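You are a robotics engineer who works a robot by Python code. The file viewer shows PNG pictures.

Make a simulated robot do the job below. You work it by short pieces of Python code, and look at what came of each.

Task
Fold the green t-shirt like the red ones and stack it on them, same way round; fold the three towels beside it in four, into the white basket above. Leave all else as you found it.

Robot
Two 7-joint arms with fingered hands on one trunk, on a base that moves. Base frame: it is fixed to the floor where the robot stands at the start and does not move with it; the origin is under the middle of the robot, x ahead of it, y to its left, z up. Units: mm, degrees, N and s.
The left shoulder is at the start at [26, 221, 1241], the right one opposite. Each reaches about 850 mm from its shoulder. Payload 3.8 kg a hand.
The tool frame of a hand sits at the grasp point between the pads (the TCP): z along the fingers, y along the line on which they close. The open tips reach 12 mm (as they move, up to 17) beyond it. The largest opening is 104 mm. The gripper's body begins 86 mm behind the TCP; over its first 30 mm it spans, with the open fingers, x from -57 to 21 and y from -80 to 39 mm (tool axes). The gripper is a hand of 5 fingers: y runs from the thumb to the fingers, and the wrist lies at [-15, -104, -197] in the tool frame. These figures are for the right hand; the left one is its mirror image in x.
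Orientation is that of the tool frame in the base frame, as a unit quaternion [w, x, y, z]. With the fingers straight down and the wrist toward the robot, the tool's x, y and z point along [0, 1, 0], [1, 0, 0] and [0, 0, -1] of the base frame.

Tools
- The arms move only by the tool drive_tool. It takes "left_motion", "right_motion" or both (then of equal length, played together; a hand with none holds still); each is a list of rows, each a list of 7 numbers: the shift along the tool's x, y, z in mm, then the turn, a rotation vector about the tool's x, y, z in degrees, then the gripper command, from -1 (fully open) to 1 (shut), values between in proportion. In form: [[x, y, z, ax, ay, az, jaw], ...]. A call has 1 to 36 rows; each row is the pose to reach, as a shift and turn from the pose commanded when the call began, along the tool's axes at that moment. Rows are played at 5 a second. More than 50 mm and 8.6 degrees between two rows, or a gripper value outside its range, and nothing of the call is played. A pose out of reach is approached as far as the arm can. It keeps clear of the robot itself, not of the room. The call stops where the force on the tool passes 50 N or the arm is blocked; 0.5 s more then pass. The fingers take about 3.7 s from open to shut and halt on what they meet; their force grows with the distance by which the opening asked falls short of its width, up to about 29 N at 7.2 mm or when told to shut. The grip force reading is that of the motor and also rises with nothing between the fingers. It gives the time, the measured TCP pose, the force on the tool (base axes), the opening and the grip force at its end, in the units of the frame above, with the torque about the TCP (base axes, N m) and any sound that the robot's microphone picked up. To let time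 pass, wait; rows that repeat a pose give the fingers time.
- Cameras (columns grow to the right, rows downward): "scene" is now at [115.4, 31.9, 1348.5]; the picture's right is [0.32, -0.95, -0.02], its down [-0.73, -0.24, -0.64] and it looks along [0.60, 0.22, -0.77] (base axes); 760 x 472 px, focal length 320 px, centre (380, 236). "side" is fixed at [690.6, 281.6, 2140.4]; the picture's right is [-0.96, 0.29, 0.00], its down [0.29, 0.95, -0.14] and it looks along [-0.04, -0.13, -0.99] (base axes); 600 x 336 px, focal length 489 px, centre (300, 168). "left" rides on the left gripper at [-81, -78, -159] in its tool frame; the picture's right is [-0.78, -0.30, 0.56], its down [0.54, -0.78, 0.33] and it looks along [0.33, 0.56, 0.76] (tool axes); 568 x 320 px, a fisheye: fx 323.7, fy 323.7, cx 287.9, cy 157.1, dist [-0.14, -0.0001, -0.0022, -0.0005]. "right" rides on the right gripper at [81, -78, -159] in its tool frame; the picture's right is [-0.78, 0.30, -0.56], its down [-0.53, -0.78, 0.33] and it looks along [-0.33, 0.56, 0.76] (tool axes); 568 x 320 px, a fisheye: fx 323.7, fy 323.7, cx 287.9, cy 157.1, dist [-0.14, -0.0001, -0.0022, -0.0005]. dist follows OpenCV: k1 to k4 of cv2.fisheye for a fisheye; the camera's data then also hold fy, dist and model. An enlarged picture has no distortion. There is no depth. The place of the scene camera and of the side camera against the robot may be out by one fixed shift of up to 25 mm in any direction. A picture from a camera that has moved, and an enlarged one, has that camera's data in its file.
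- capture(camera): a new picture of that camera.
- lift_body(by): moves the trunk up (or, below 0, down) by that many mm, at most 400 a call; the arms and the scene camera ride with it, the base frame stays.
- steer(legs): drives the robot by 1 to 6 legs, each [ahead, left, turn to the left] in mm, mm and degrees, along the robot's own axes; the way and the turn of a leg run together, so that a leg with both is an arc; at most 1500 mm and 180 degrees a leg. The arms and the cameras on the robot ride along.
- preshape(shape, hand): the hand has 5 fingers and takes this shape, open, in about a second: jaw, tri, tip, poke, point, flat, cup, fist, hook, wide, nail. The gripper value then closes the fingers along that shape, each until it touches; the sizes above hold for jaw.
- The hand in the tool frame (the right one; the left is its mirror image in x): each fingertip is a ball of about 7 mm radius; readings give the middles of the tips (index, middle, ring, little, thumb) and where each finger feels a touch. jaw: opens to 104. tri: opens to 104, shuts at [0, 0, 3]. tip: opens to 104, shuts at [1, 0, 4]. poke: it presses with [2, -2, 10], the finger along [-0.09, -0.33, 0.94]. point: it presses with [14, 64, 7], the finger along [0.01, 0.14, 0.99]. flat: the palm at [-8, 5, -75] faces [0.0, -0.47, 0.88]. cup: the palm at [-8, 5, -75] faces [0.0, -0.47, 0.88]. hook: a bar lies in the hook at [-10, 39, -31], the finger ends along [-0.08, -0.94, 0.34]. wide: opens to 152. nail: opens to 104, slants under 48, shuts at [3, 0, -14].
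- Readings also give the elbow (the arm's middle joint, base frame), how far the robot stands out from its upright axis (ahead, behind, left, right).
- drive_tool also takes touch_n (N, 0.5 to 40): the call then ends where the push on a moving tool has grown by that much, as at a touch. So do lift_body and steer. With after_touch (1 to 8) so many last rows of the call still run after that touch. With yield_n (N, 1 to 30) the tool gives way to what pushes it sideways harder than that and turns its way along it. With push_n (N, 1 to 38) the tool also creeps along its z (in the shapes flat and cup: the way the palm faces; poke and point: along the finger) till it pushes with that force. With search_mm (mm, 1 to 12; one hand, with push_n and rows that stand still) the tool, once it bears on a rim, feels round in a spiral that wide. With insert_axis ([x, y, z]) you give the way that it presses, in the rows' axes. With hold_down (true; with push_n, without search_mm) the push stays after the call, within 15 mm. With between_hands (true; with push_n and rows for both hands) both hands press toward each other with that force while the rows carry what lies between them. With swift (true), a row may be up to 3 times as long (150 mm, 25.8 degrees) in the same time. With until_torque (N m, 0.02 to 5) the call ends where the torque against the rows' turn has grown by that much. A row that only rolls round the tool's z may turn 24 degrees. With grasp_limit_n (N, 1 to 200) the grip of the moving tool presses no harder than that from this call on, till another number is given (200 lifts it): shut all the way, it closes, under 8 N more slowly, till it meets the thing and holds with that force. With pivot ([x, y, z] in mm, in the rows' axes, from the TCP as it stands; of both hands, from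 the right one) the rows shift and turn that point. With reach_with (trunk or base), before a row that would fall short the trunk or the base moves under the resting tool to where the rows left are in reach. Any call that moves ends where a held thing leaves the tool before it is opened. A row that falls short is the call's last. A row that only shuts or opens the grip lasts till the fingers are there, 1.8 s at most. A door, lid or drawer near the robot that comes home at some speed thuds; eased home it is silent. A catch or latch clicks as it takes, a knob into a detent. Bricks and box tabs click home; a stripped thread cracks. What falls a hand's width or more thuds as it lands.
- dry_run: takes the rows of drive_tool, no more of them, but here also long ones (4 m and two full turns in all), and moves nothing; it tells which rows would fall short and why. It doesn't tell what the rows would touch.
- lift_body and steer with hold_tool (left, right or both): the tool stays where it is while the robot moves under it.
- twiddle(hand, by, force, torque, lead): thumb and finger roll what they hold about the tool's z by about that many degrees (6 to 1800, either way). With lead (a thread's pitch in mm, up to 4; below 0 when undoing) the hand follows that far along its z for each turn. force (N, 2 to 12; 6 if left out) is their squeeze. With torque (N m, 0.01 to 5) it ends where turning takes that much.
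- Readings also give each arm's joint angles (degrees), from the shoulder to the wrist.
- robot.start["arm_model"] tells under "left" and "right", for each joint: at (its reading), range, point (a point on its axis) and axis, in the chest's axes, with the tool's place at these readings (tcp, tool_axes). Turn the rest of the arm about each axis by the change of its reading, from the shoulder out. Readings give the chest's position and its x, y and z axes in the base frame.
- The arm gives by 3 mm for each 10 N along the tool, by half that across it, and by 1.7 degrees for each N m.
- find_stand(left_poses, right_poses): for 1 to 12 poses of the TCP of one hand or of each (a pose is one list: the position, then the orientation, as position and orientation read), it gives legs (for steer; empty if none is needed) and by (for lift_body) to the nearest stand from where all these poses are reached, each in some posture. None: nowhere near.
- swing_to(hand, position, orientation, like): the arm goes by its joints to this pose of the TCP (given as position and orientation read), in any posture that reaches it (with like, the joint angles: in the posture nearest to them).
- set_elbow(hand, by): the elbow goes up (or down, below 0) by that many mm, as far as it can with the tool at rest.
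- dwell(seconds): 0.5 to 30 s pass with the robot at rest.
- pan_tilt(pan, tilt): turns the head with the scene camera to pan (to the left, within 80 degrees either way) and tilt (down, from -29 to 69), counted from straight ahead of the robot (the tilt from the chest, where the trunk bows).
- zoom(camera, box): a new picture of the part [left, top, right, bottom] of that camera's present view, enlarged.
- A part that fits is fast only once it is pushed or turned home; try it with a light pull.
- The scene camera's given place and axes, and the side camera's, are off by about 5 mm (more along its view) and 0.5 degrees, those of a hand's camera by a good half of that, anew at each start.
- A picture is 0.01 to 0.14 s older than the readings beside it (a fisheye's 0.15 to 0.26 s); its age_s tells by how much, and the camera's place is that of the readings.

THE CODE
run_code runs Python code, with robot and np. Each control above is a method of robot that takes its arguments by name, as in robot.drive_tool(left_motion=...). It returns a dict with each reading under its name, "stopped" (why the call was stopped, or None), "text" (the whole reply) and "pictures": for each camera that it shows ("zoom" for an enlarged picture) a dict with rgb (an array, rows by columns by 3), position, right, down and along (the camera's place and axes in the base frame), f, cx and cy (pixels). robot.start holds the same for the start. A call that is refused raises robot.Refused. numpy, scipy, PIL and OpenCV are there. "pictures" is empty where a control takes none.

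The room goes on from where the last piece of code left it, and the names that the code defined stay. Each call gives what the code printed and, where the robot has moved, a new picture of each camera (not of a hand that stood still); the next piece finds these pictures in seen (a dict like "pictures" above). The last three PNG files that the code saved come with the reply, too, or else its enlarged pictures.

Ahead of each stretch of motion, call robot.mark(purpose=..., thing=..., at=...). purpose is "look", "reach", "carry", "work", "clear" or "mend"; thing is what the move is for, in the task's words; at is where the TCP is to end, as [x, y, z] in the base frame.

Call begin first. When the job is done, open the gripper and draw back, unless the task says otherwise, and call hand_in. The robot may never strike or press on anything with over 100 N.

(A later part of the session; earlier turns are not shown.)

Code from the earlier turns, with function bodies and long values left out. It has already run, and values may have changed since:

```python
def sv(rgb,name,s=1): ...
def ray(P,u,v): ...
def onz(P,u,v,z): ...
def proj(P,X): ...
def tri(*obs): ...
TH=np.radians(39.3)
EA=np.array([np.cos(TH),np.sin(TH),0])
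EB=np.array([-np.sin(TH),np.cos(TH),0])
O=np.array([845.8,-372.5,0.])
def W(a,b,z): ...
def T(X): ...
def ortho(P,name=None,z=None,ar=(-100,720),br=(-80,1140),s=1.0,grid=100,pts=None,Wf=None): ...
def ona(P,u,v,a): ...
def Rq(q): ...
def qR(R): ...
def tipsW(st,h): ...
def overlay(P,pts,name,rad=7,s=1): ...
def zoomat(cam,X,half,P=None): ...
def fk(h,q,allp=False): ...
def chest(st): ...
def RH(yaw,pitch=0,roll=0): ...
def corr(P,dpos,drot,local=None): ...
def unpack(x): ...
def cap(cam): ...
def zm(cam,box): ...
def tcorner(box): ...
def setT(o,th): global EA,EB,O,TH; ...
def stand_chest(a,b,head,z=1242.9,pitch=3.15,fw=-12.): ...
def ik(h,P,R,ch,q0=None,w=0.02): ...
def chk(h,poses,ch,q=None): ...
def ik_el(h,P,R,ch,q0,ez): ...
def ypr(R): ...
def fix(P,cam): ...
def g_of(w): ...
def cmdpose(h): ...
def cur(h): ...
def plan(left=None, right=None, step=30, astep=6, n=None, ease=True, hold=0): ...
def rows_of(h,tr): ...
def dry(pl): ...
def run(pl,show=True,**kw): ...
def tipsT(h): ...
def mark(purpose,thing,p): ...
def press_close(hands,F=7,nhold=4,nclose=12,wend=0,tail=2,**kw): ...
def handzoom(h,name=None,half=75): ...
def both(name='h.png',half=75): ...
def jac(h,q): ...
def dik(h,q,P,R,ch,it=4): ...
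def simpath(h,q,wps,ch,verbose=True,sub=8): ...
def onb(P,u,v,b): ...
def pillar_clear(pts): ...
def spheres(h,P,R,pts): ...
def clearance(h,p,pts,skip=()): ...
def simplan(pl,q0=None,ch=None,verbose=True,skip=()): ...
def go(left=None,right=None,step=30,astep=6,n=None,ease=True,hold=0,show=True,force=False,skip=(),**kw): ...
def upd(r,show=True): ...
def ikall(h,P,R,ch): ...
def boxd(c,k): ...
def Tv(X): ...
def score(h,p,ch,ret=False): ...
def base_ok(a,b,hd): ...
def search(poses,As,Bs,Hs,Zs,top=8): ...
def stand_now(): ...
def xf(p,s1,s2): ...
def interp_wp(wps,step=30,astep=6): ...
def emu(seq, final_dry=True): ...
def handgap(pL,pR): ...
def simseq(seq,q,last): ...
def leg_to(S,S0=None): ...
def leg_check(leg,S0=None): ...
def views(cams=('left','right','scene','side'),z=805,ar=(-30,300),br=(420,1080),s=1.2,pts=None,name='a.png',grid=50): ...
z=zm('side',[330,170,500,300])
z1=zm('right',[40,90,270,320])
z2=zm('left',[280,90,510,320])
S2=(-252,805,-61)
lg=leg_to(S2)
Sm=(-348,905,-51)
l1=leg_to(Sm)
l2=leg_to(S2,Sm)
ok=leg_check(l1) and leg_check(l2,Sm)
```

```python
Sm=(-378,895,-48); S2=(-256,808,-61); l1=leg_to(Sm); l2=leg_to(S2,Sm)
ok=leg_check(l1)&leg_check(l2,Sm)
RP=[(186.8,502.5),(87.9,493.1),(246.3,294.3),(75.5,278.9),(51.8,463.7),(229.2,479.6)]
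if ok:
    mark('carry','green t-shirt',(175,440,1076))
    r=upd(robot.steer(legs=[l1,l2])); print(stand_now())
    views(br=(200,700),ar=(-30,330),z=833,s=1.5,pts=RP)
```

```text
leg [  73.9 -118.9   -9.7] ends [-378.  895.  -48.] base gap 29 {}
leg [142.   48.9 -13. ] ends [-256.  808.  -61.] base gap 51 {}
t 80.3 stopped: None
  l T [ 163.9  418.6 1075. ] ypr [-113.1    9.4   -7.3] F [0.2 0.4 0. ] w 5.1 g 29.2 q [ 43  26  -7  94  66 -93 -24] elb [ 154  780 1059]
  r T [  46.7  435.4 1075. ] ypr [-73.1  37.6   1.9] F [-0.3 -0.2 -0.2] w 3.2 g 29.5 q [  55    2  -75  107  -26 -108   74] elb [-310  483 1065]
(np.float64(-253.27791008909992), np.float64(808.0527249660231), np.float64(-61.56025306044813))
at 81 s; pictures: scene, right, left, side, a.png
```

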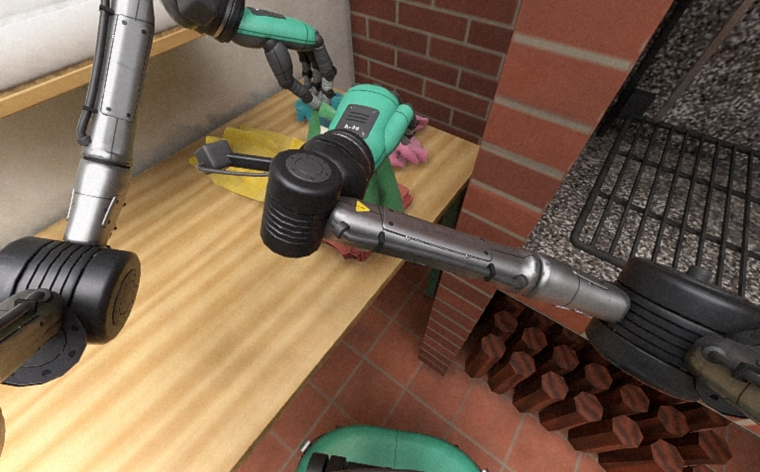

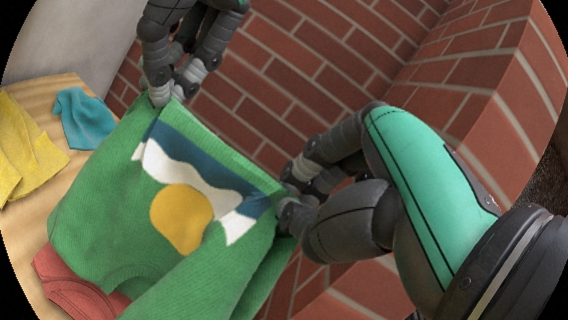

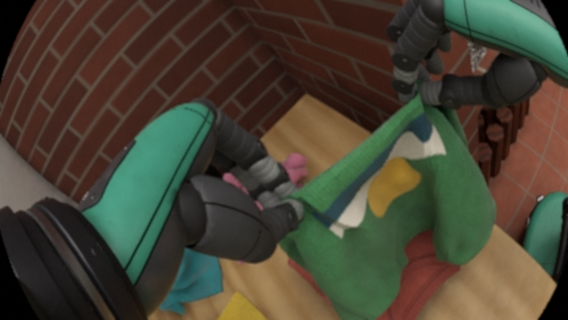

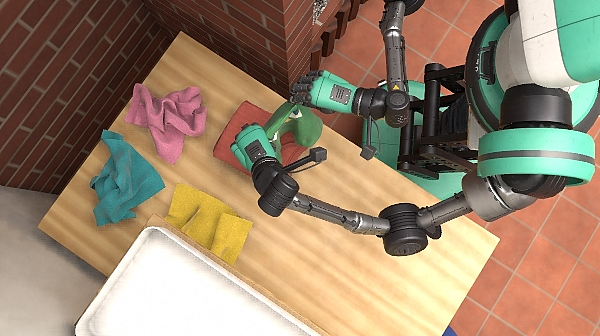

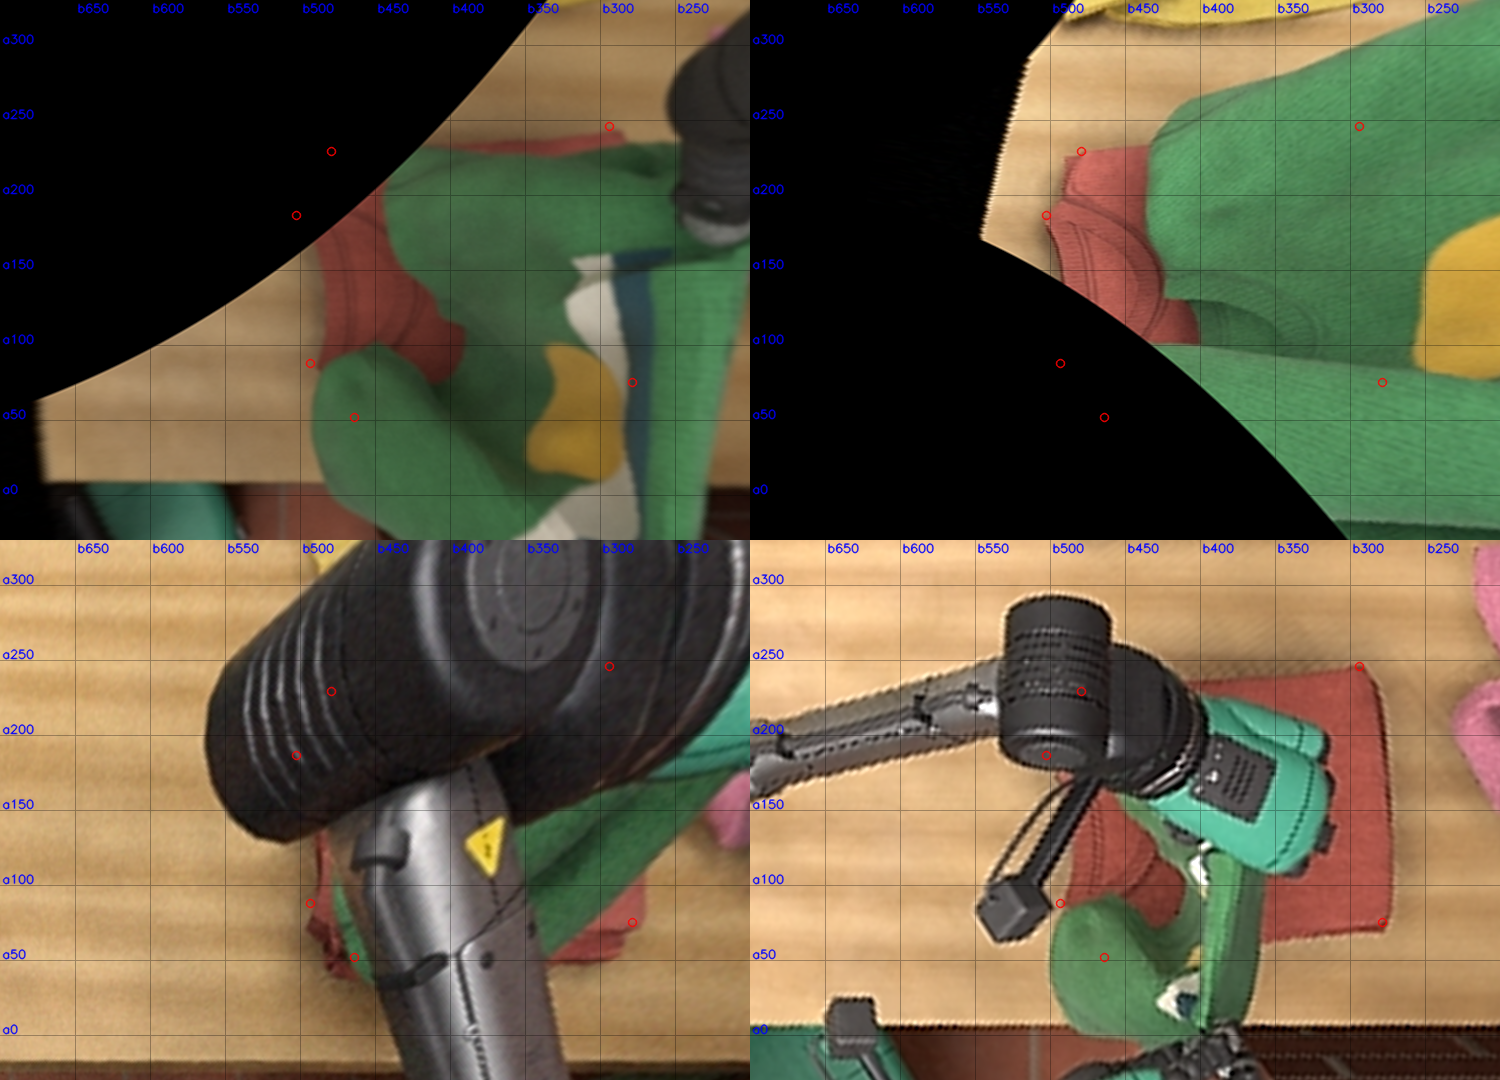

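```python
P=cap('side')
for uv in [(399,194),(408,189),(396,228),(386,249),(377,262),(384,271)]: print(uv,T(onz(P,*uv,868)))
Pl=zm('left',[300,150,470,320]); Pr=zm('right',[40,150,210,320])
sv(np.hstack([Pl['rgb'],Pr['rgb']]),'b.png',1.3)
views(cams=('left','right'),br=(-50,750),ar=(-30,700),z=801,s=1.0,pts=[(0,0),(670,0),(360.8,248.4),(387.3,227.4),(326.7,208)])
```

```text
(399, 194) [ 61.  759.3 868. ]
(408, 189) [ 37.1 771.8 868. ]
(396, 228) [139.3 799.6 868. ]
(386, 249) [198.5 806.9 868. ]
(377, 262) [238.8 805.4 868. ]
(384, 271) [247.9 832.2 868. ]
at 84 s; pictures: b.png, a.png
```

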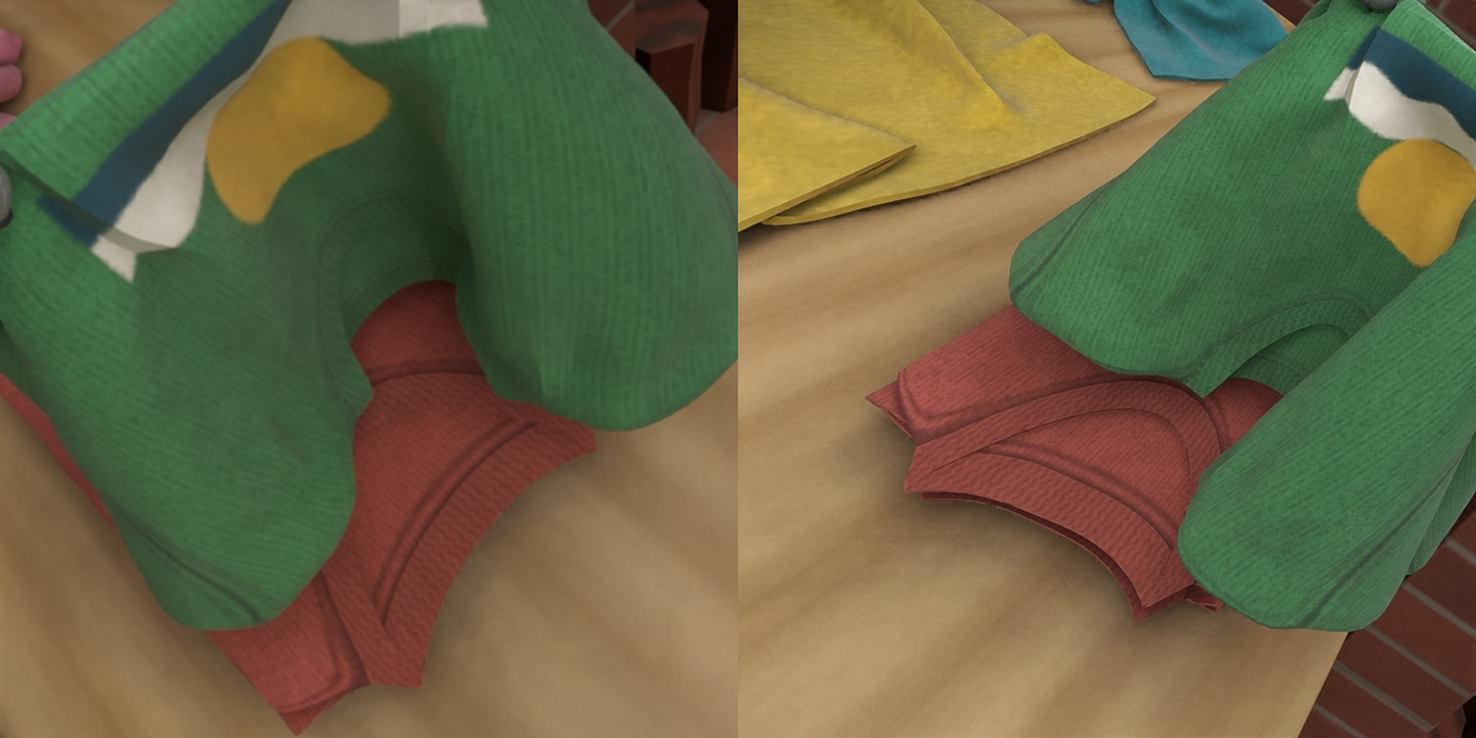

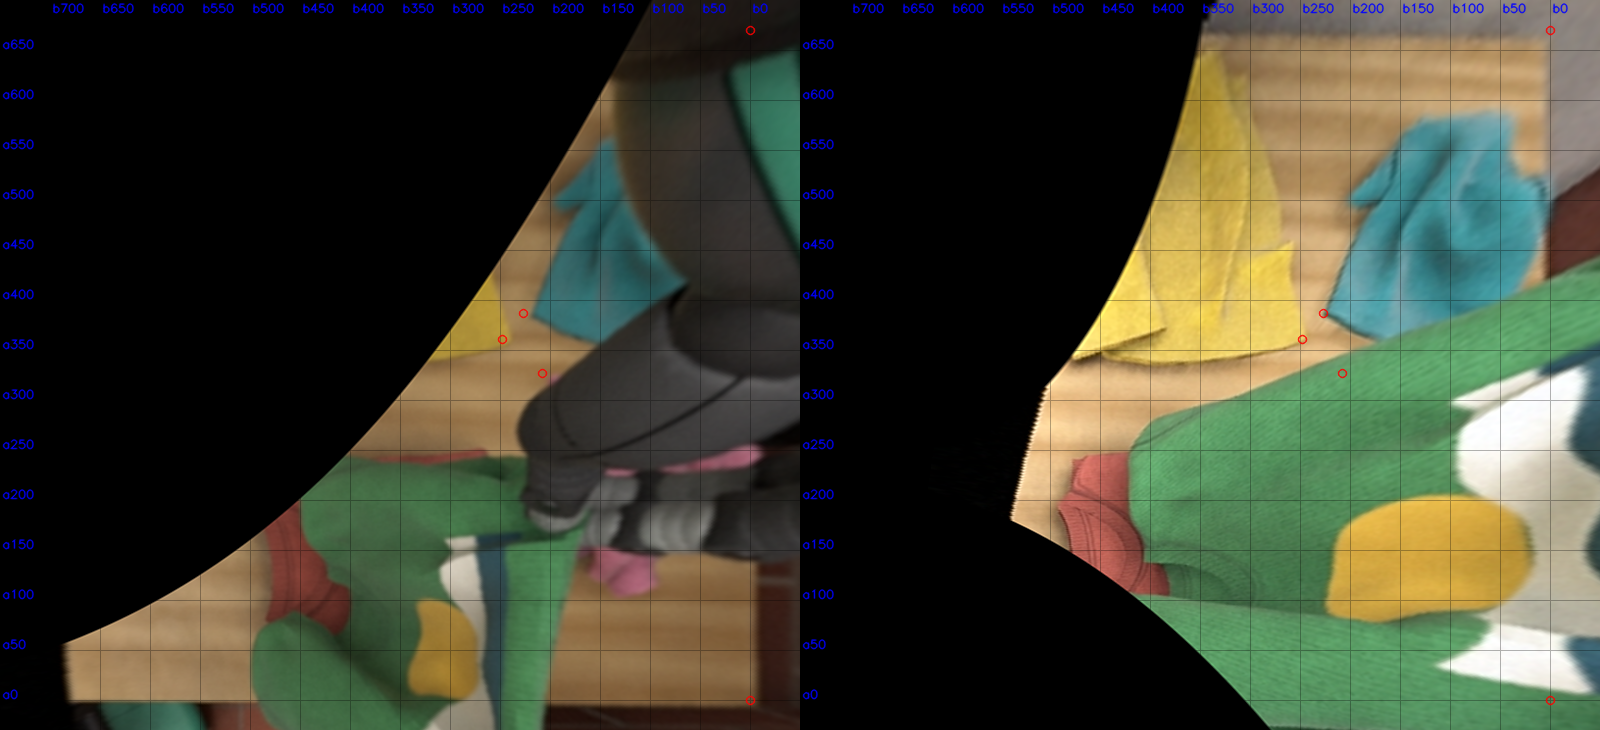

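```python
setT(O-3*EA-4*EB,TH)
mark('carry','green t-shirt',(218,303,860))
L=[(191,522,1072,-100,10,-7),(192,528,1046,-100,9,-7),(199,466,992,-99,7,-7),(205,416,952,-99,6,-7)]
Rr=[(75,510,1072,-60,40,2),(76,516,1046,-62,37,2),(83,454,992,-64,31,1),(89,404,952,-66,27,1)]
pl=plan(L,Rr,step=16,astep=4); ok,_=simplan(pl); ok&=dry(pl)
if ok:
    r=run(pl)
    z=zm('side',[200,70,350,200]); sv(z['rgb'],'a.png',1.5)
```

```text
sim l err 0 limit margin 21(j6) end q [ 32  25  -7  89  54 -79 -25] elb [ 135  815 1021] {}
sim r err 0 limit margin 7(j6) end q [ 50   4 -75  91 -16 -87  79] elb [-321  495 1046] {}
sim arms gap 45 ('hand4', 'hand4', 18)
dry: 19 rows; every row is in reach
t 88.6 stopped: None
  l T [204.1 416.3 952.8] ypr [-99.    5.9  -6.7] F [0.  0.5 0.1] w 5.1 g 29.2 q [ 32  25  -7  89  54 -79 -25] elb [ 134  816 1022]
  r T [ 88.2 403.8 952.6] ypr [-66.2  27.3   0.9] F [ 0.1  0.  -0.1] w 3.0 g 28.8 q [ 49   3 -74  91 -17 -87  78] elb [-322  498 1044]
at 89 s; pictures: scene, right, left, side, a.png
```

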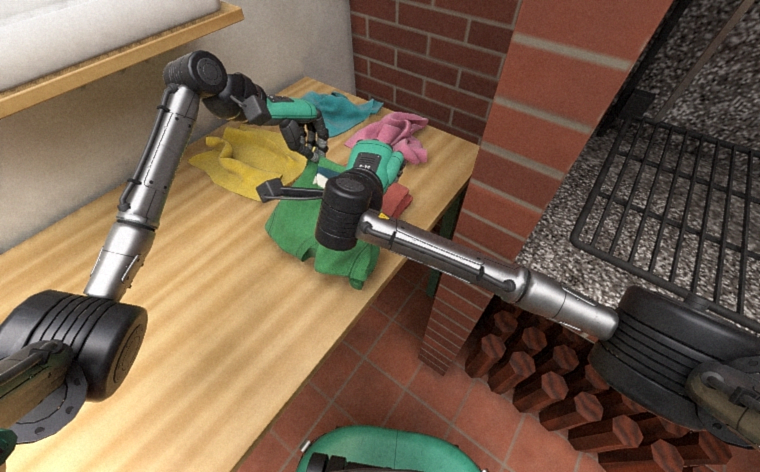

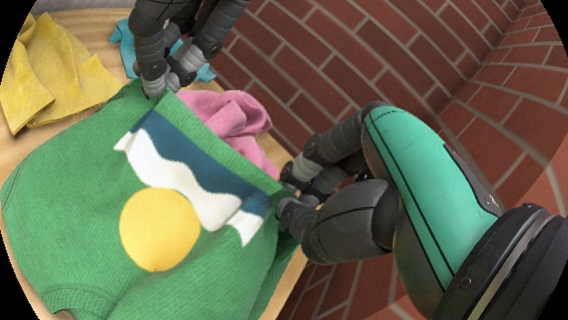

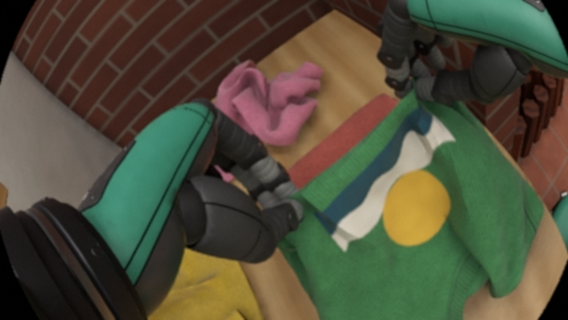

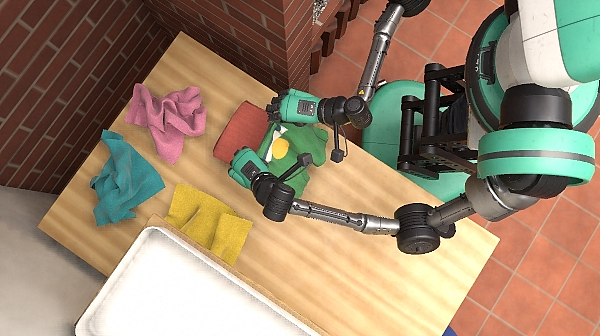

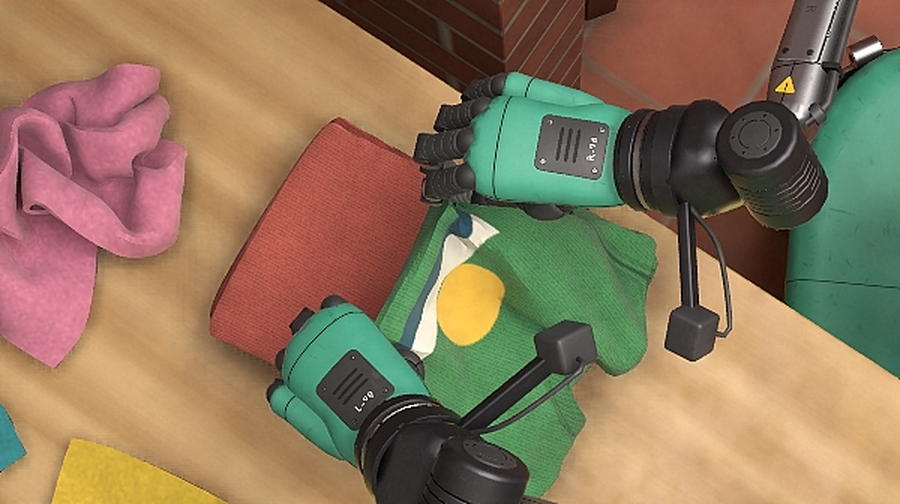

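```python
mark('mend','green t-shirt',(195,500,1080))
L=[(200,455,1000,-99,7,-7),(196,490,1055,-102,9,-7),(194,492,1080,-103,10,-7)]
Rr=[(84,445,1000,-64,31,1),(78,484,1055,-63,37,2),(76,490,1080,-63,40,2)]
r=go(L,Rr,step=22,astep=5)
views(cams=('side','scene'),br=(200,700),ar=(-30,330),z=833,s=1.5,pts=RP)
for S in [(-345,1030,-39),(-330,1000,-35),(-330,960,-30),(-300,960,-35)]:
    print(S,base_ok(*S),[xf(cur(h),np.array(stand_now()),np.array(S))[:4] for h in ('left','right')])
    ch=stand_chest(*S)
    for h,p in [('left',(258,790,1040,-100,10,-7)),('right',(140,790,1040,-58,35,3)),('left',(258,790,825,-100,5,-7)),('right',(140,790,825,-58,5,7))]: print('  ',h,score(h,p,ch,True))
```

```text
sim l err 0 limit margin 20(j6) end q [ 31  32   4 108  66 -94 -17] elb [ 160  845 1037] {}
sim r err 0 limit margin 11(j6) end q [  54   -1  -79  109  -27 -104   73] elb [-297  496 1062] {}
sim arms gap 47 ('hand4', 'hand4', 0)
dry: 9 rows; every row is in reach
t 91.5 stopped: None
  l T [ 194.1  492.4 1079.7] ypr [-103.    10.1   -7.5] F [ 0.3  0.2 -0.1] w 5.1 g 29.2 q [ 31  33   4 108  67 -94 -17] elb [ 162  847 1038]
  r T [  75.8  490.2 1080.3] ypr [-62.7  39.6   1.9] F [-0.1  0.1 -0.5] w 3.0 g 28.9 q [  54    0  -78  110  -26 -104   73] elb [-297  495 1063]
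(-345, 1030, -39) 38.315565360949684 [array([ 188.3,  905.2, 1079.7,  -80.4]), array([  79.9,  857.8, 1080.3,  -40.1])]
   left (np.float64(32.98772218735576), {'q': array([ 65,  32, -35,  59,  88, -80, -46]), 'el': array([  88, 1143, 1139]), 'cl': 98, 'self': 120, 'phi': 45})
   right (np.float64(13.582988416518644), {'q': array([  97,   -9, -110,   84,   30, -101,  119]), 'el': array([-195,  721, 1249]), 'cl': 282, 'self': 64, 'phi': 110})
   left (np.float64(7.932661338546304), {'q': array([ 59,   6,  15,  23,  34, -75, -80]), 'el': array([  38, 1053, 1101]), 'cl': 101, 'self': 91, 'phi': -10})
   right (np.float64(18.86839130950437), {'q': array([ 61,  -4, -89,  64,  16, -77, 102]), 'el': array([-241,  727, 1086]), 'cl': 151, 'self': 59, 'phi': 70})
(-330, 1000, -35) 25.408213816301753 [array([ 210.7,  912.8, 1079.7,  -76.4]), array([ 105.9,  857.9, 1080.3,  -36.1])]
   left (np.float64(32.98772218735571), {'q': array([ 63,  31, -35,  64,  88, -81, -45]), 'el': array([  90, 1142, 1130]), 'cl': 98, 'self': 118, 'phi': 45})
   right (np.float64(11.328654435158938), {'q': array([  44,  -11,  -65,   89,  -41, -104,   73]), 'el': array([-230,  758, 1035]), 'cl': 260, 'self': 34, 'phi': 35})
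   left (np.float64(17.07280898557381), {'q': array([ 52,   2,  14,  36,  34, -81, -78]), 'el': array([  25, 1044, 1070]), 'cl': 101, 'self': 79, 'phi': -10})
   right (np.float64(23.279836920365003), {'q': array([ 60,   0, -90,  72,  15, -83, 107]), 'el': array([-218,  686, 1080]), 'cl': 151, 'self': 66, 'phi': 70})
(-330, 960, -30) 30.8141571295791 [array([ 216.2,  920.2, 1079.7,  -71.4]), array([ 116.6,  856.4, 1080.3,  -31.1])]
   left (np.float64(32.98772218735579), {'q': array([ 66,  31, -42,  64,  93, -80, -48]), 'el': array([  80, 1135, 1140]), 'cl': 98, 'self': 119, 'phi': 50})
   right (np.float64(8.206738580639737), {'q': array([  40,  -13,  -63,   89,  -48, -107,   72]), 'el': array([-216,  746, 1027]), 'cl': 245, 'self': 25, 'phi': 30})
   left (np.float64(16.395855356256593), {'q': array([ 52,   1,  13,  35,  34, -83, -81]), 'el': array([  18, 1028, 1072]), 'cl': 101, 'self': 78, 'phi': -10})
   right (np.float64(23.84642598208176), {'q': array([ 59,   1, -91,  75,  15, -88, 112]), 'el': array([-194,  655, 1078]), 'cl': 151, 'self': 67, 'phi': 70})
(-300, 960, -35) 0.0 [array([ 240.7,  872.8, 1079.7,  -76.4]), array([ 135.9,  817.9, 1080.3,  -36.1])]
   left (np.float64(32.98772218735573), {'q': array([ 55,  41, -34,  80,  92, -79, -40]), 'el': array([ 113, 1158, 1116]), 'cl': 98, 'self': 124, 'phi': 50})
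   right (np.float64(7.432401013462069), {'q': array([  38,  -14,  -67,   93,  -48, -108,   71]), 'el': array([-212,  745, 1019]), 'cl': 237, 'self': 21, 'phi': 30})
   left (np.float64(33.71134931187845), {'q': array([ 37,  16, -10,  60,  59, -80, -65]), 'el': array([  41, 1084, 1023]), 'cl': 101, 'self': 84, 'phi': 20})
   right (np.float64(22.897863927489393), {'q': array([ 56,   0, -90,  79,  11, -90, 109]), 'el': array([-197,  655, 1063]), 'cl': 151, 'self': 62, 'phi': 65})
at 92 s; pictures: scene, right, left, side, a.png
```

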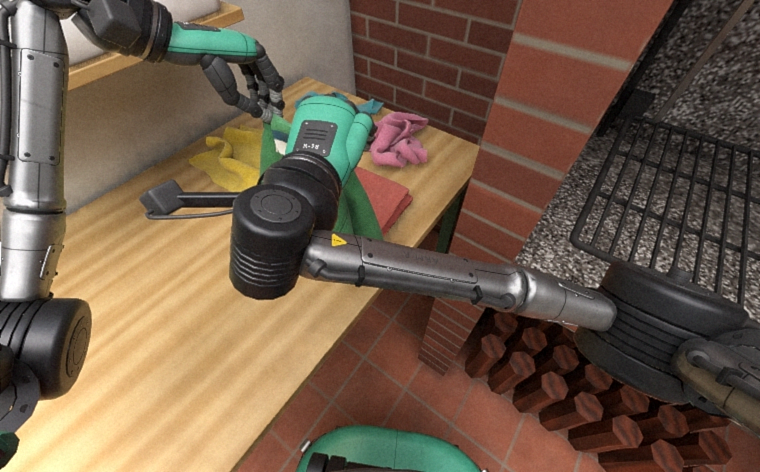

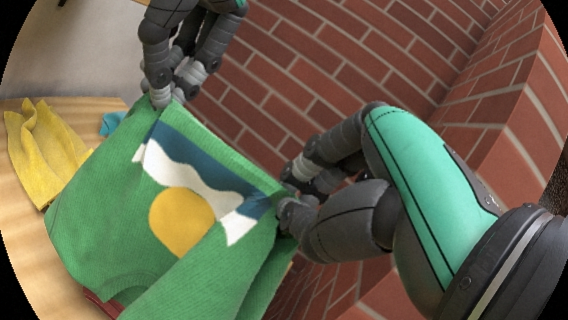

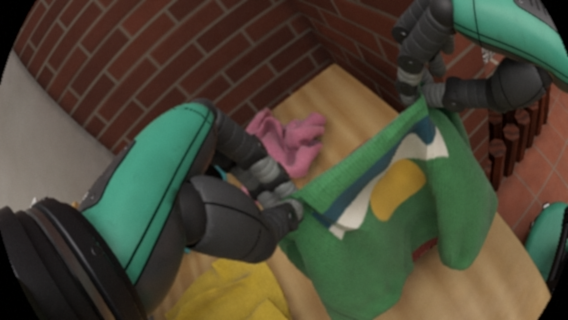

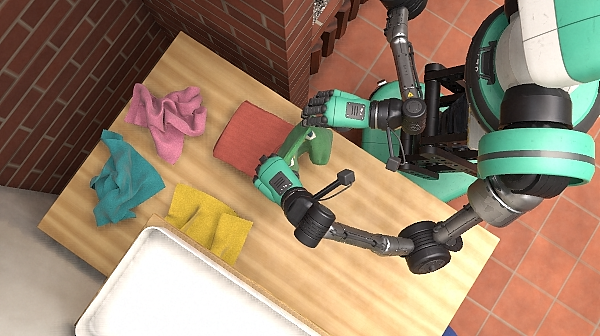

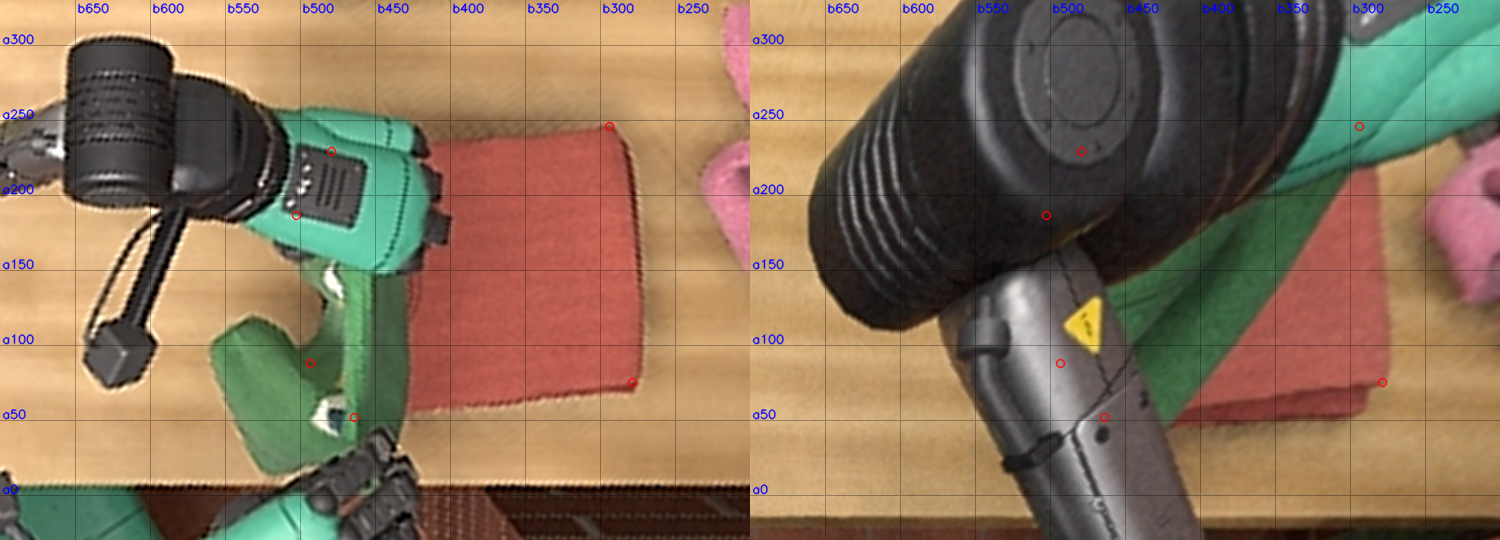

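```python
S3=(-342,950,-32)
lg=leg_to(S3); ok=leg_check(lg)
if not ok:
    Sm=(-345,850,-52); l1=leg_to(Sm); l2=leg_to(S3,Sm); ok=leg_check(l1)&leg_check(l2,Sm); legs=[l1,l2]
else: legs=[lg]
if ok:
    mark('mend','green t-shirt',(200,895,1080))
    r=upd(robot.steer(legs=legs)); print(stand_now())
```

```text
leg [-164.9   28.    29.6] ends [-342.  950.  -32.] base gap 0 {}
leg [-83.5 -58.4   9.6] ends [-345.  850.  -52.] base gap 66 {}
leg [-65.   76.7  20. ] ends [-342.  950.  -32.] base gap 10 {}
at 92 s; pictures: none, as the robot has not moved
```

```python
P=cap('side'); s=np.array([-350.7,1032.1,-38.3])
def rel(X,s):
    v=T(X)[:2]-s[:2]; c,sn=np.cos(np.radians(s[2])),np.sin(np.radians(s[2])); return np.array([v[0]*c+v[1]*sn,-v[0]*sn+v[1]*c])
for uv,z in [((407,128),100),((411,110),100),((410,141),100),((417,140),200),((430,180),200),((420,108),200),((445,98),200),((486,104),200)]: print(uv,rel(onz(P,*uv,z),s))
for Sm,S3 in [((-375,860,-50),(-355,950,-32)),((-380,870,-45),(-350,940,-30))]:
    l1=leg_to(Sm); l2=leg_to(S3,Sm); print(leg_check(l1)&leg_check(l2,Sm))
```

```text
(407, 128) [ 200.4 -223.4]
(411, 110) [ 158.  -291.9]
(410, 141) [ 207.1 -166.7]
(417, 140) [ 206.5 -150.9]
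(430, 180) [211.9  17.2]
(420, 108) [ 150.4 -271.3]
(445, 98) [  39.6 -279.3]
(486, 104) [-109.9 -204.6]
leg [-109.7  -76.2   11.6] ends [-375.  860.  -50.] base gap 67 {}
leg [-44.1  81.4  18. ] ends [-355.  950.  -32.] base gap 33 {}
True
leg [-124.2  -69.5   16.6] ends [-380.  870.  -45.] base gap 54 {}
leg [-18.9  74.   15. ] ends [-350.  940.  -30.] base gap 40 {}
True
at 94 s; pictures: none, as the robot has not moved
```

```python
BP=[(215,0),(214,75),(212,150),(205,225),(185,265),(160,297),(100,295),(40,287),(-110,212),(-300,130),(-380,0)]; BP=BP+[(f,-l) for f,l in BP]
def base_ok(a,b,hd):
    c,s=np.cos(np.radians(hd)),np.sin(np.radians(hd)); m=1e9
    for f,l in BP:
        pa,pb=a+f*c-l*s,b+f*s+l*c
        m=min(m,pb-330 if pa<-45 else np.hypot(pa+45,max(pb-330,0)))
        m=min(m,np.hypot(max(12-pa,pa-75,0),max(988-pb,pb-1050,0)))
    return m
S3=(-348,945,-31); lg=leg_to(S3); ok=leg_check(lg); legs=[lg]
if not ok:
    Sm=(-345,865,-48); l1=leg_to(Sm); l2=leg_to(S3,Sm); ok=leg_check(l1)&leg_check(l2,Sm); legs=[l1,l2]
if ok:
    mark('mend','green t-shirt',(200,895,1080))
    r=upd(robot.steer(legs=legs)); print(stand_now())
```

```text
leg [-165.3   21.5   30.6] ends [-348.  945.  -31.] base gap 0 {}
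leg [-97.8 -46.9  13.6] ends [-345.  865.  -48.] base gap 44 {}
leg [-53.4  60.   17. ] ends [-348.  945.  -31.] base gap 34 {}
t 96.9 stopped: None
  l T [ 197.1  898.3 1079.3] ypr [-72.1  10.   -7.1] F [-0.5  0.5  0.2] w 5.1 g 29.2 q [ 31  33   4 108  66 -94 -17] elb [ -13 1187 1038]
  r T [  97.2  836.3 1080.2] ypr [-31.8  39.9   2. ] F [-0.3 -0.2 -0.3] w 3.0 g 29.0 q [  54    0  -79  110  -26 -104   73] elb [-226  649 1063]
(np.float64(-349.2713241377447), np.float64(941.8125183343603), np.float64(-30.660253060448134))
at 97 s; pictures: scene, right, left, side
```

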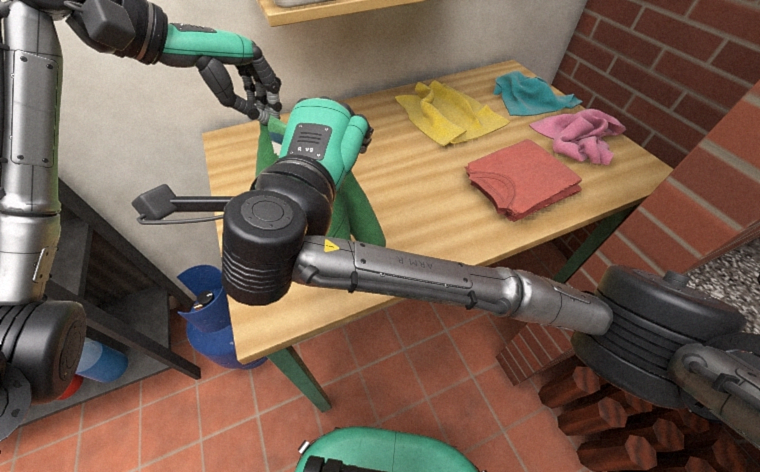

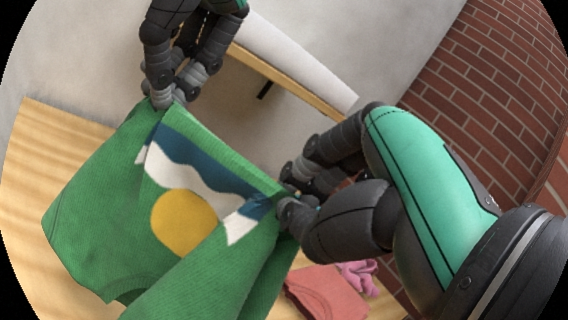

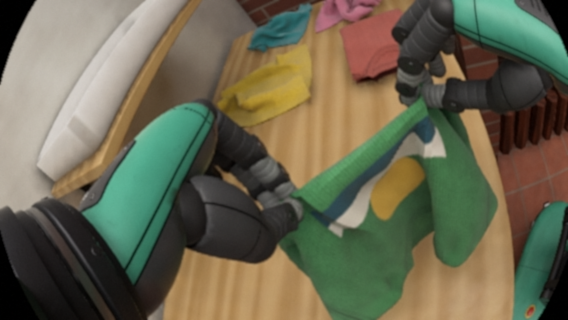

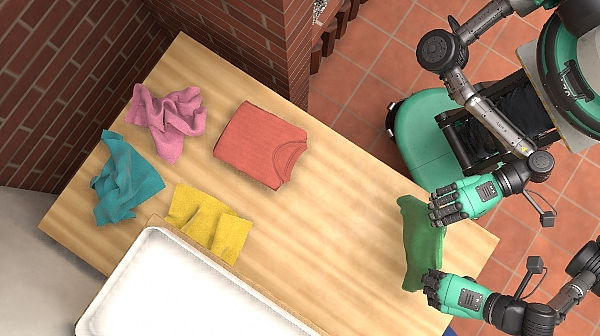

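```python
mark('mend','green t-shirt',(244,790,830))
L=[(236,808,1040,-97,10,-7),(244,790,1005,-102,9,-7),(244,790,945,-102,7,-7)]
Rr=[(119,800,1040,-54,35,2),(126,790,1005,-58,28,3),(126,790,945,-58,18,5)]
r=go(L,Rr,step=17,astep=5)
z=zm('side',[310,170,490,320]); sv(z['rgb'],'a.png',1.6)
```

```text
sim l err 0 limit margin 20(j6) end q [ 53  19 -17  56  69 -89 -61] elb [  28 1078 1082] {'shelf': (67, 'hand5')}
sim r err 0 limit margin 2(j6) end q [  44  -10  -67   82  -22 -104   87] elb [-233  706 1036] {}
sim arms gap -1 ('fore', 'hand4', 8)
dry: 14 rows; every row is in reach
t 101.0 stopped: None
  l T [244.1 790.1 944.8] ypr [-101.7    6.9   -7. ] F [0.1 0.2 0.3] w 5.1 g 28.0 q [ 52  19 -17  57  68 -89 -61] elb [  27 1078 1080]
  r T [125.9 790.  945.1] ypr [-58.2  18.2   5. ] F [ 0.1 -0.1  0. ] w 3.0 g 29.2 q [  65   -5  -87   82    8 -107  107] elb [-193  657 1106]
at 101 s; pictures: scene, right, left, side, a.png
```

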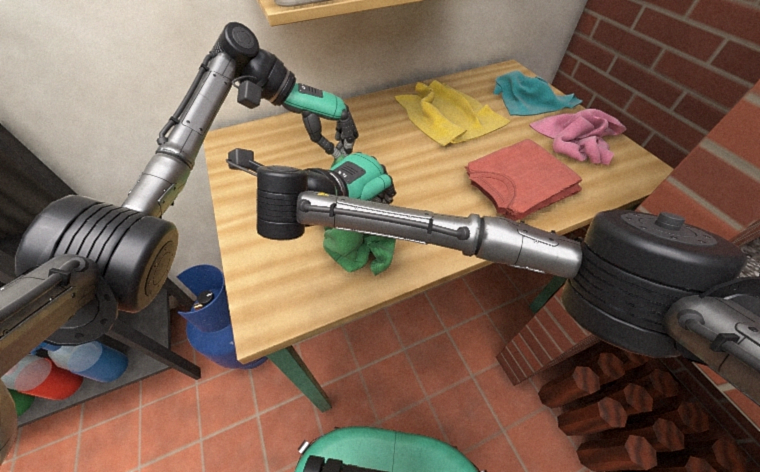

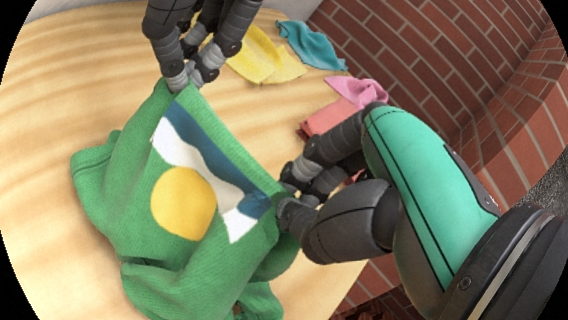

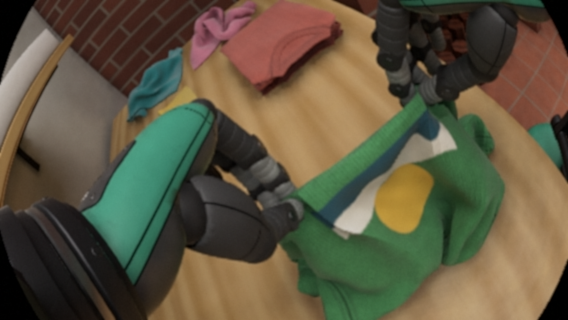

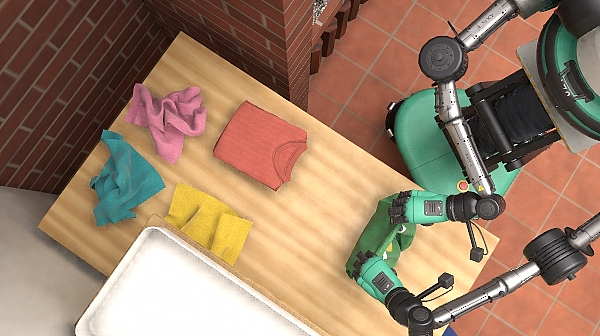

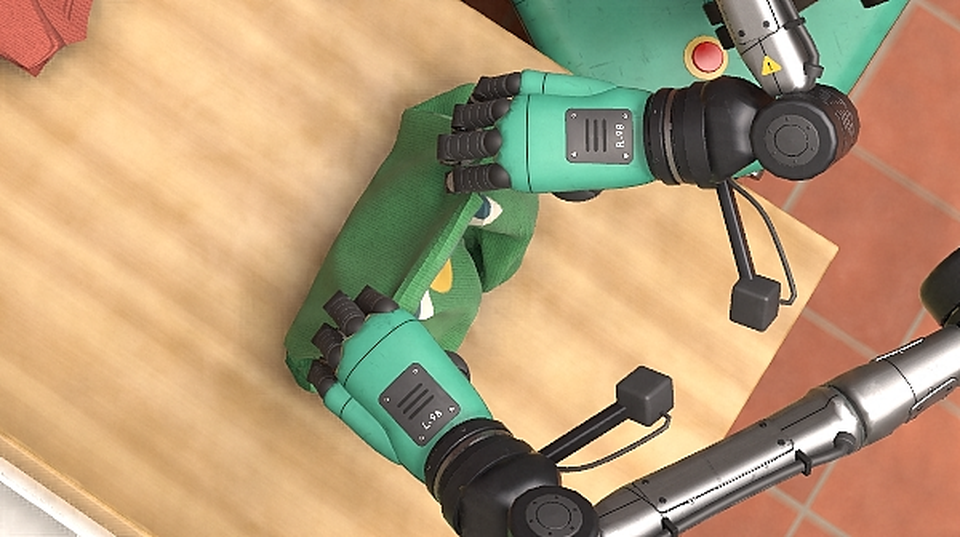

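```python
_simplan=simplan
def simplan(pl,q0=None,ch=None,verbose=True,skip=()):
    import io,contextlib
    buf=io.StringIO()
    with contextlib.redirect_stdout(buf): ok,q=_simplan(pl,q0,ch,True,skip)
    t=buf.getvalue()
    if verbose: print(t,end='')
    for l in t.split('\n'):
        if l.startswith('sim arms gap') and int(l.split()[3])<6: ok=False
    return ok,q
mark('mend','green t-shirt',(260,700,830))
L=[(238,825,1000,-100,8,-7),(228,888,1035,-94,8,-7),(228,890,1014,-94,8,-7),(244,800,922,-94,5,-7),(260,702,830,-94,3,-7)]
Rr=[(121,815,1000,-50,30,5),(112,868,1035,-42,38,5),(112,870,1014,-43,36,5),(128,780,922,-50,24,5),(144,682,832,-52,14,5)]
pl=plan(L,Rr,step=18,astep=5); ok,_=simplan(pl); ok&=dry(pl); print(ok)
```

```text
sim l err 13 limit margin 16(j6) end q [ 61   5 -22  23  61 -64 -69] elb [  17  997 1109] {'shelf': (67, 'hand5'), 'table': (50, 'hand0')}
sim r err 0 limit margin 2(j6) end q [ 56   8 -84  74   2 -80 100] elb [-244  610 1065] {'table': (57, 'hand0')}
sim arms gap 12 ('fore', 'hand4', 2)
dry: 26 rows; left hand would fall short: row 24, 25, 26 (row 24: the arm is stretched; short by 11.0 mm and 0.0 degrees; the last pose is in reach with the trunk moved by -150.0 mm; with reach_with the robot looks for a place from which the rows are in reach)
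False
at 101 s; pictures: scene, side
```

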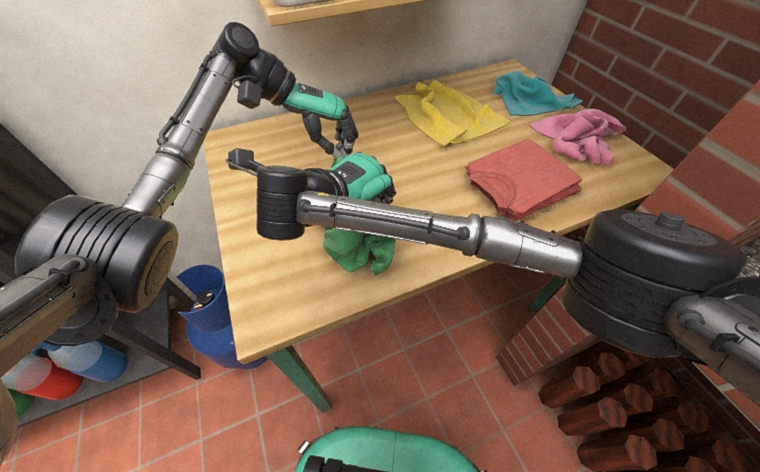

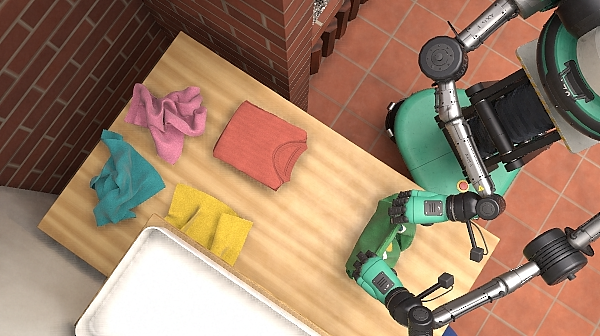

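```python
L=[(232,825,1000,-100,8,-7),(216,888,1035,-94,8,-7),(216,890,1014,-94,8,-7),(224,800,922,-92,6,-7),(232,702,830,-88,6,-7)]
Rr=[(115,815,1000,-50,30,5),(99,874,1035,-42,38,5),(99,876,1014,-43,36,5),(107,788,922,-48,24,5),(115,692,832,-48,16,5)]
pl=plan(L,Rr,step=18,astep=5); ok,_=simplan(pl); ok&=dry(pl); print(ok)
if ok:
    r=run(pl)
    z=zm('side',[290,150,490,320]); sv(z['rgb'],'a.png',1.6)
    z=zm('scene',[280,140,480,300]); sv(z['rgb'],'b.png',1.4)
```

```text
sim l err 0 limit margin 16(j6) end q [ 52   6 -20  38  59 -64 -59] elb [   2 1017 1071] {'table': (52, 'hand0')}
sim r err 0 limit margin 2(j6) end q [  80    8 -118   84   23  -77  124] elb [-205  584 1160] {'table': (58, 'hand0')}
sim arms gap 13 ('fore', 'hand4', 1)
dry: 26 rows; every row is in reach
True
t 106.9 stopped: None
  l T [231.1 701.7 830.8] ypr [-88.4   6.2  -7.2] F [-0.5  0.4  0.3] w 5.1 g 28.7 q [ 52   6 -19  37  59 -65 -60] elb [   2 1017 1073]
  r T [115.1 692.2 831.7] ypr [-47.8  15.9   5.2] F [0.2 0.2 0.1] w 3.0 g 28.8 q [ 50  13 -82  84  -5 -81  98] elb [-274  597 1046]
at 107 s; pictures: scene, right, left, side, a.png, b.png
```

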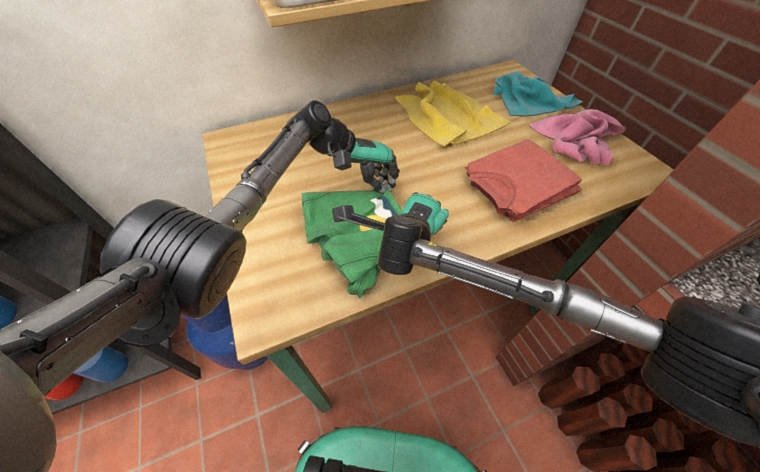

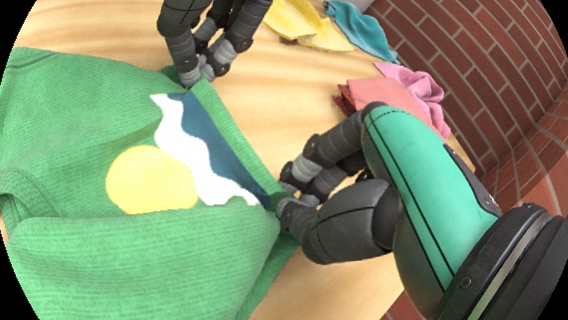

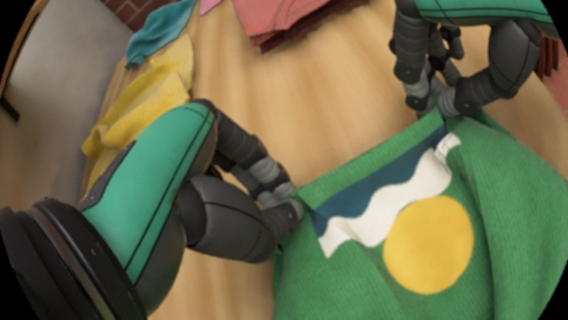

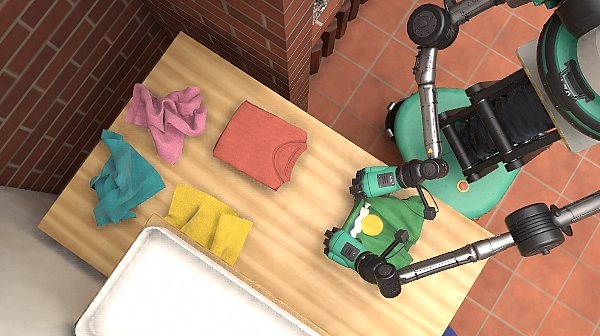

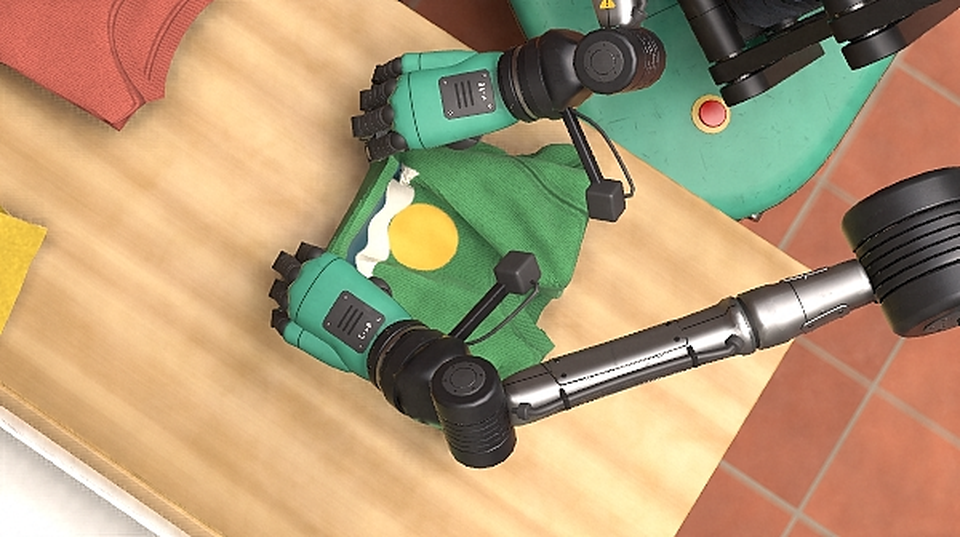

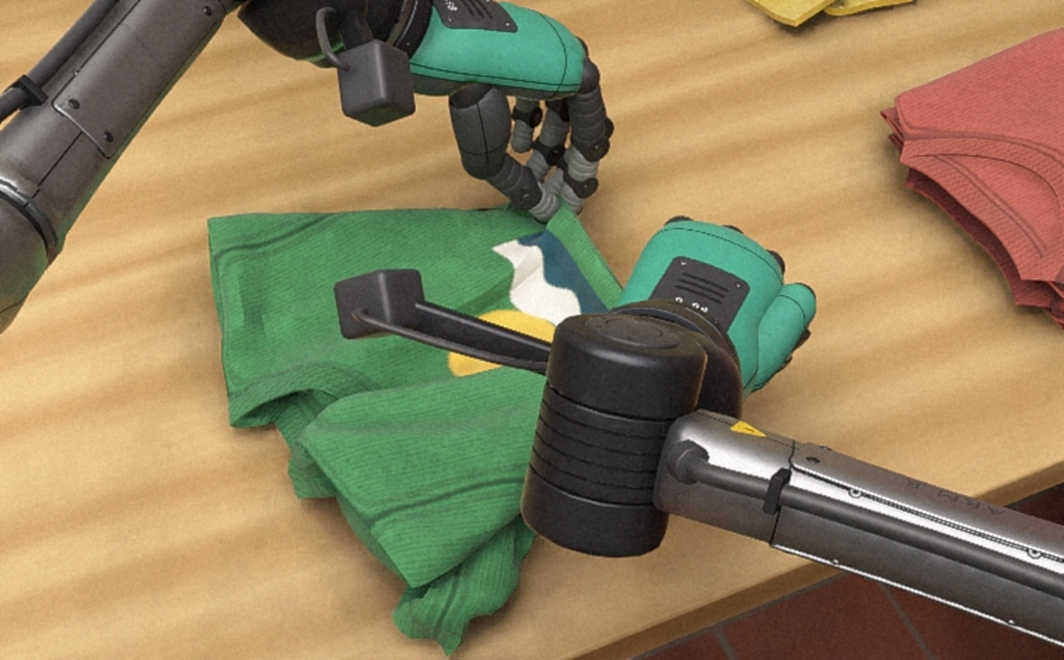

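```python
mark('clear','green t-shirt',(250,760,930))
r=go([(231,701,834,-88,6,-7,30)],[(115,692,835,-48,16,5,30)],n=5,ease=False,show=False)
r=go([(232,702,875,-85,6,-5,36),(270,770,935,-62,8,0,40)],[(113,688,878,-44,14,3,36),(105,590,925,-10,10,0,40)],step=28,astep=7)
ortho(zm('side',[290,160,500,336]),'a.png',z=808,ar=(-20,400),br=(600,1080),s=2,grid=50);
z=zm('scene',[280,160,460,310]); sv(z['rgb'],'b.png',1.4)
```

```text
sim l err 0 limit margin 29(j2) end q [ 52   6 -20  38  59 -65 -58] elb [   2 1018 1072] {'table': (53, 'hand0')}
sim r err 0 limit margin 33(j6) end q [ 50  13 -81  85  -5 -82  98] elb [-273  597 1047] {'table': (58, 'hand0')}
sim arms gap 43 ('hand4', 'hand4', 4)
dry: 5 rows; every row is in reach
sim l err 0 limit margin 30(j2) end q [ 37  19 -17  82  40 -67 -18] elb [ -14 1105 1028] {}
sim r err 0 limit margin 31(j6) end q [ 63  40 -76  98  35 -51  47] elb [-342  489 1127] {}
sim arms gap 35 ('hand4', 'hand4', 2)
dry: 8 rows; every row is in reach
t 110.5 stopped: None
  l T [269.7 770.4 936.1] ypr [-61.8   8.    0.3] F [0.  0.2 0.6] w 39.2 g 0.0 q [ 38  21 -18  82  41 -66 -16] elb [ -11 1110 1030]
  r T [104.9 590.9 924.6] ypr [-10.1   9.3  -0.2] F [ 0.2 -0.1  0. ] w 38.9 g 0.0 q [ 64  40 -76  98  35 -52  47] elb [-339  489 1129]
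at 111 s; pictures: scene, right, left, side, a.png, b.png
```

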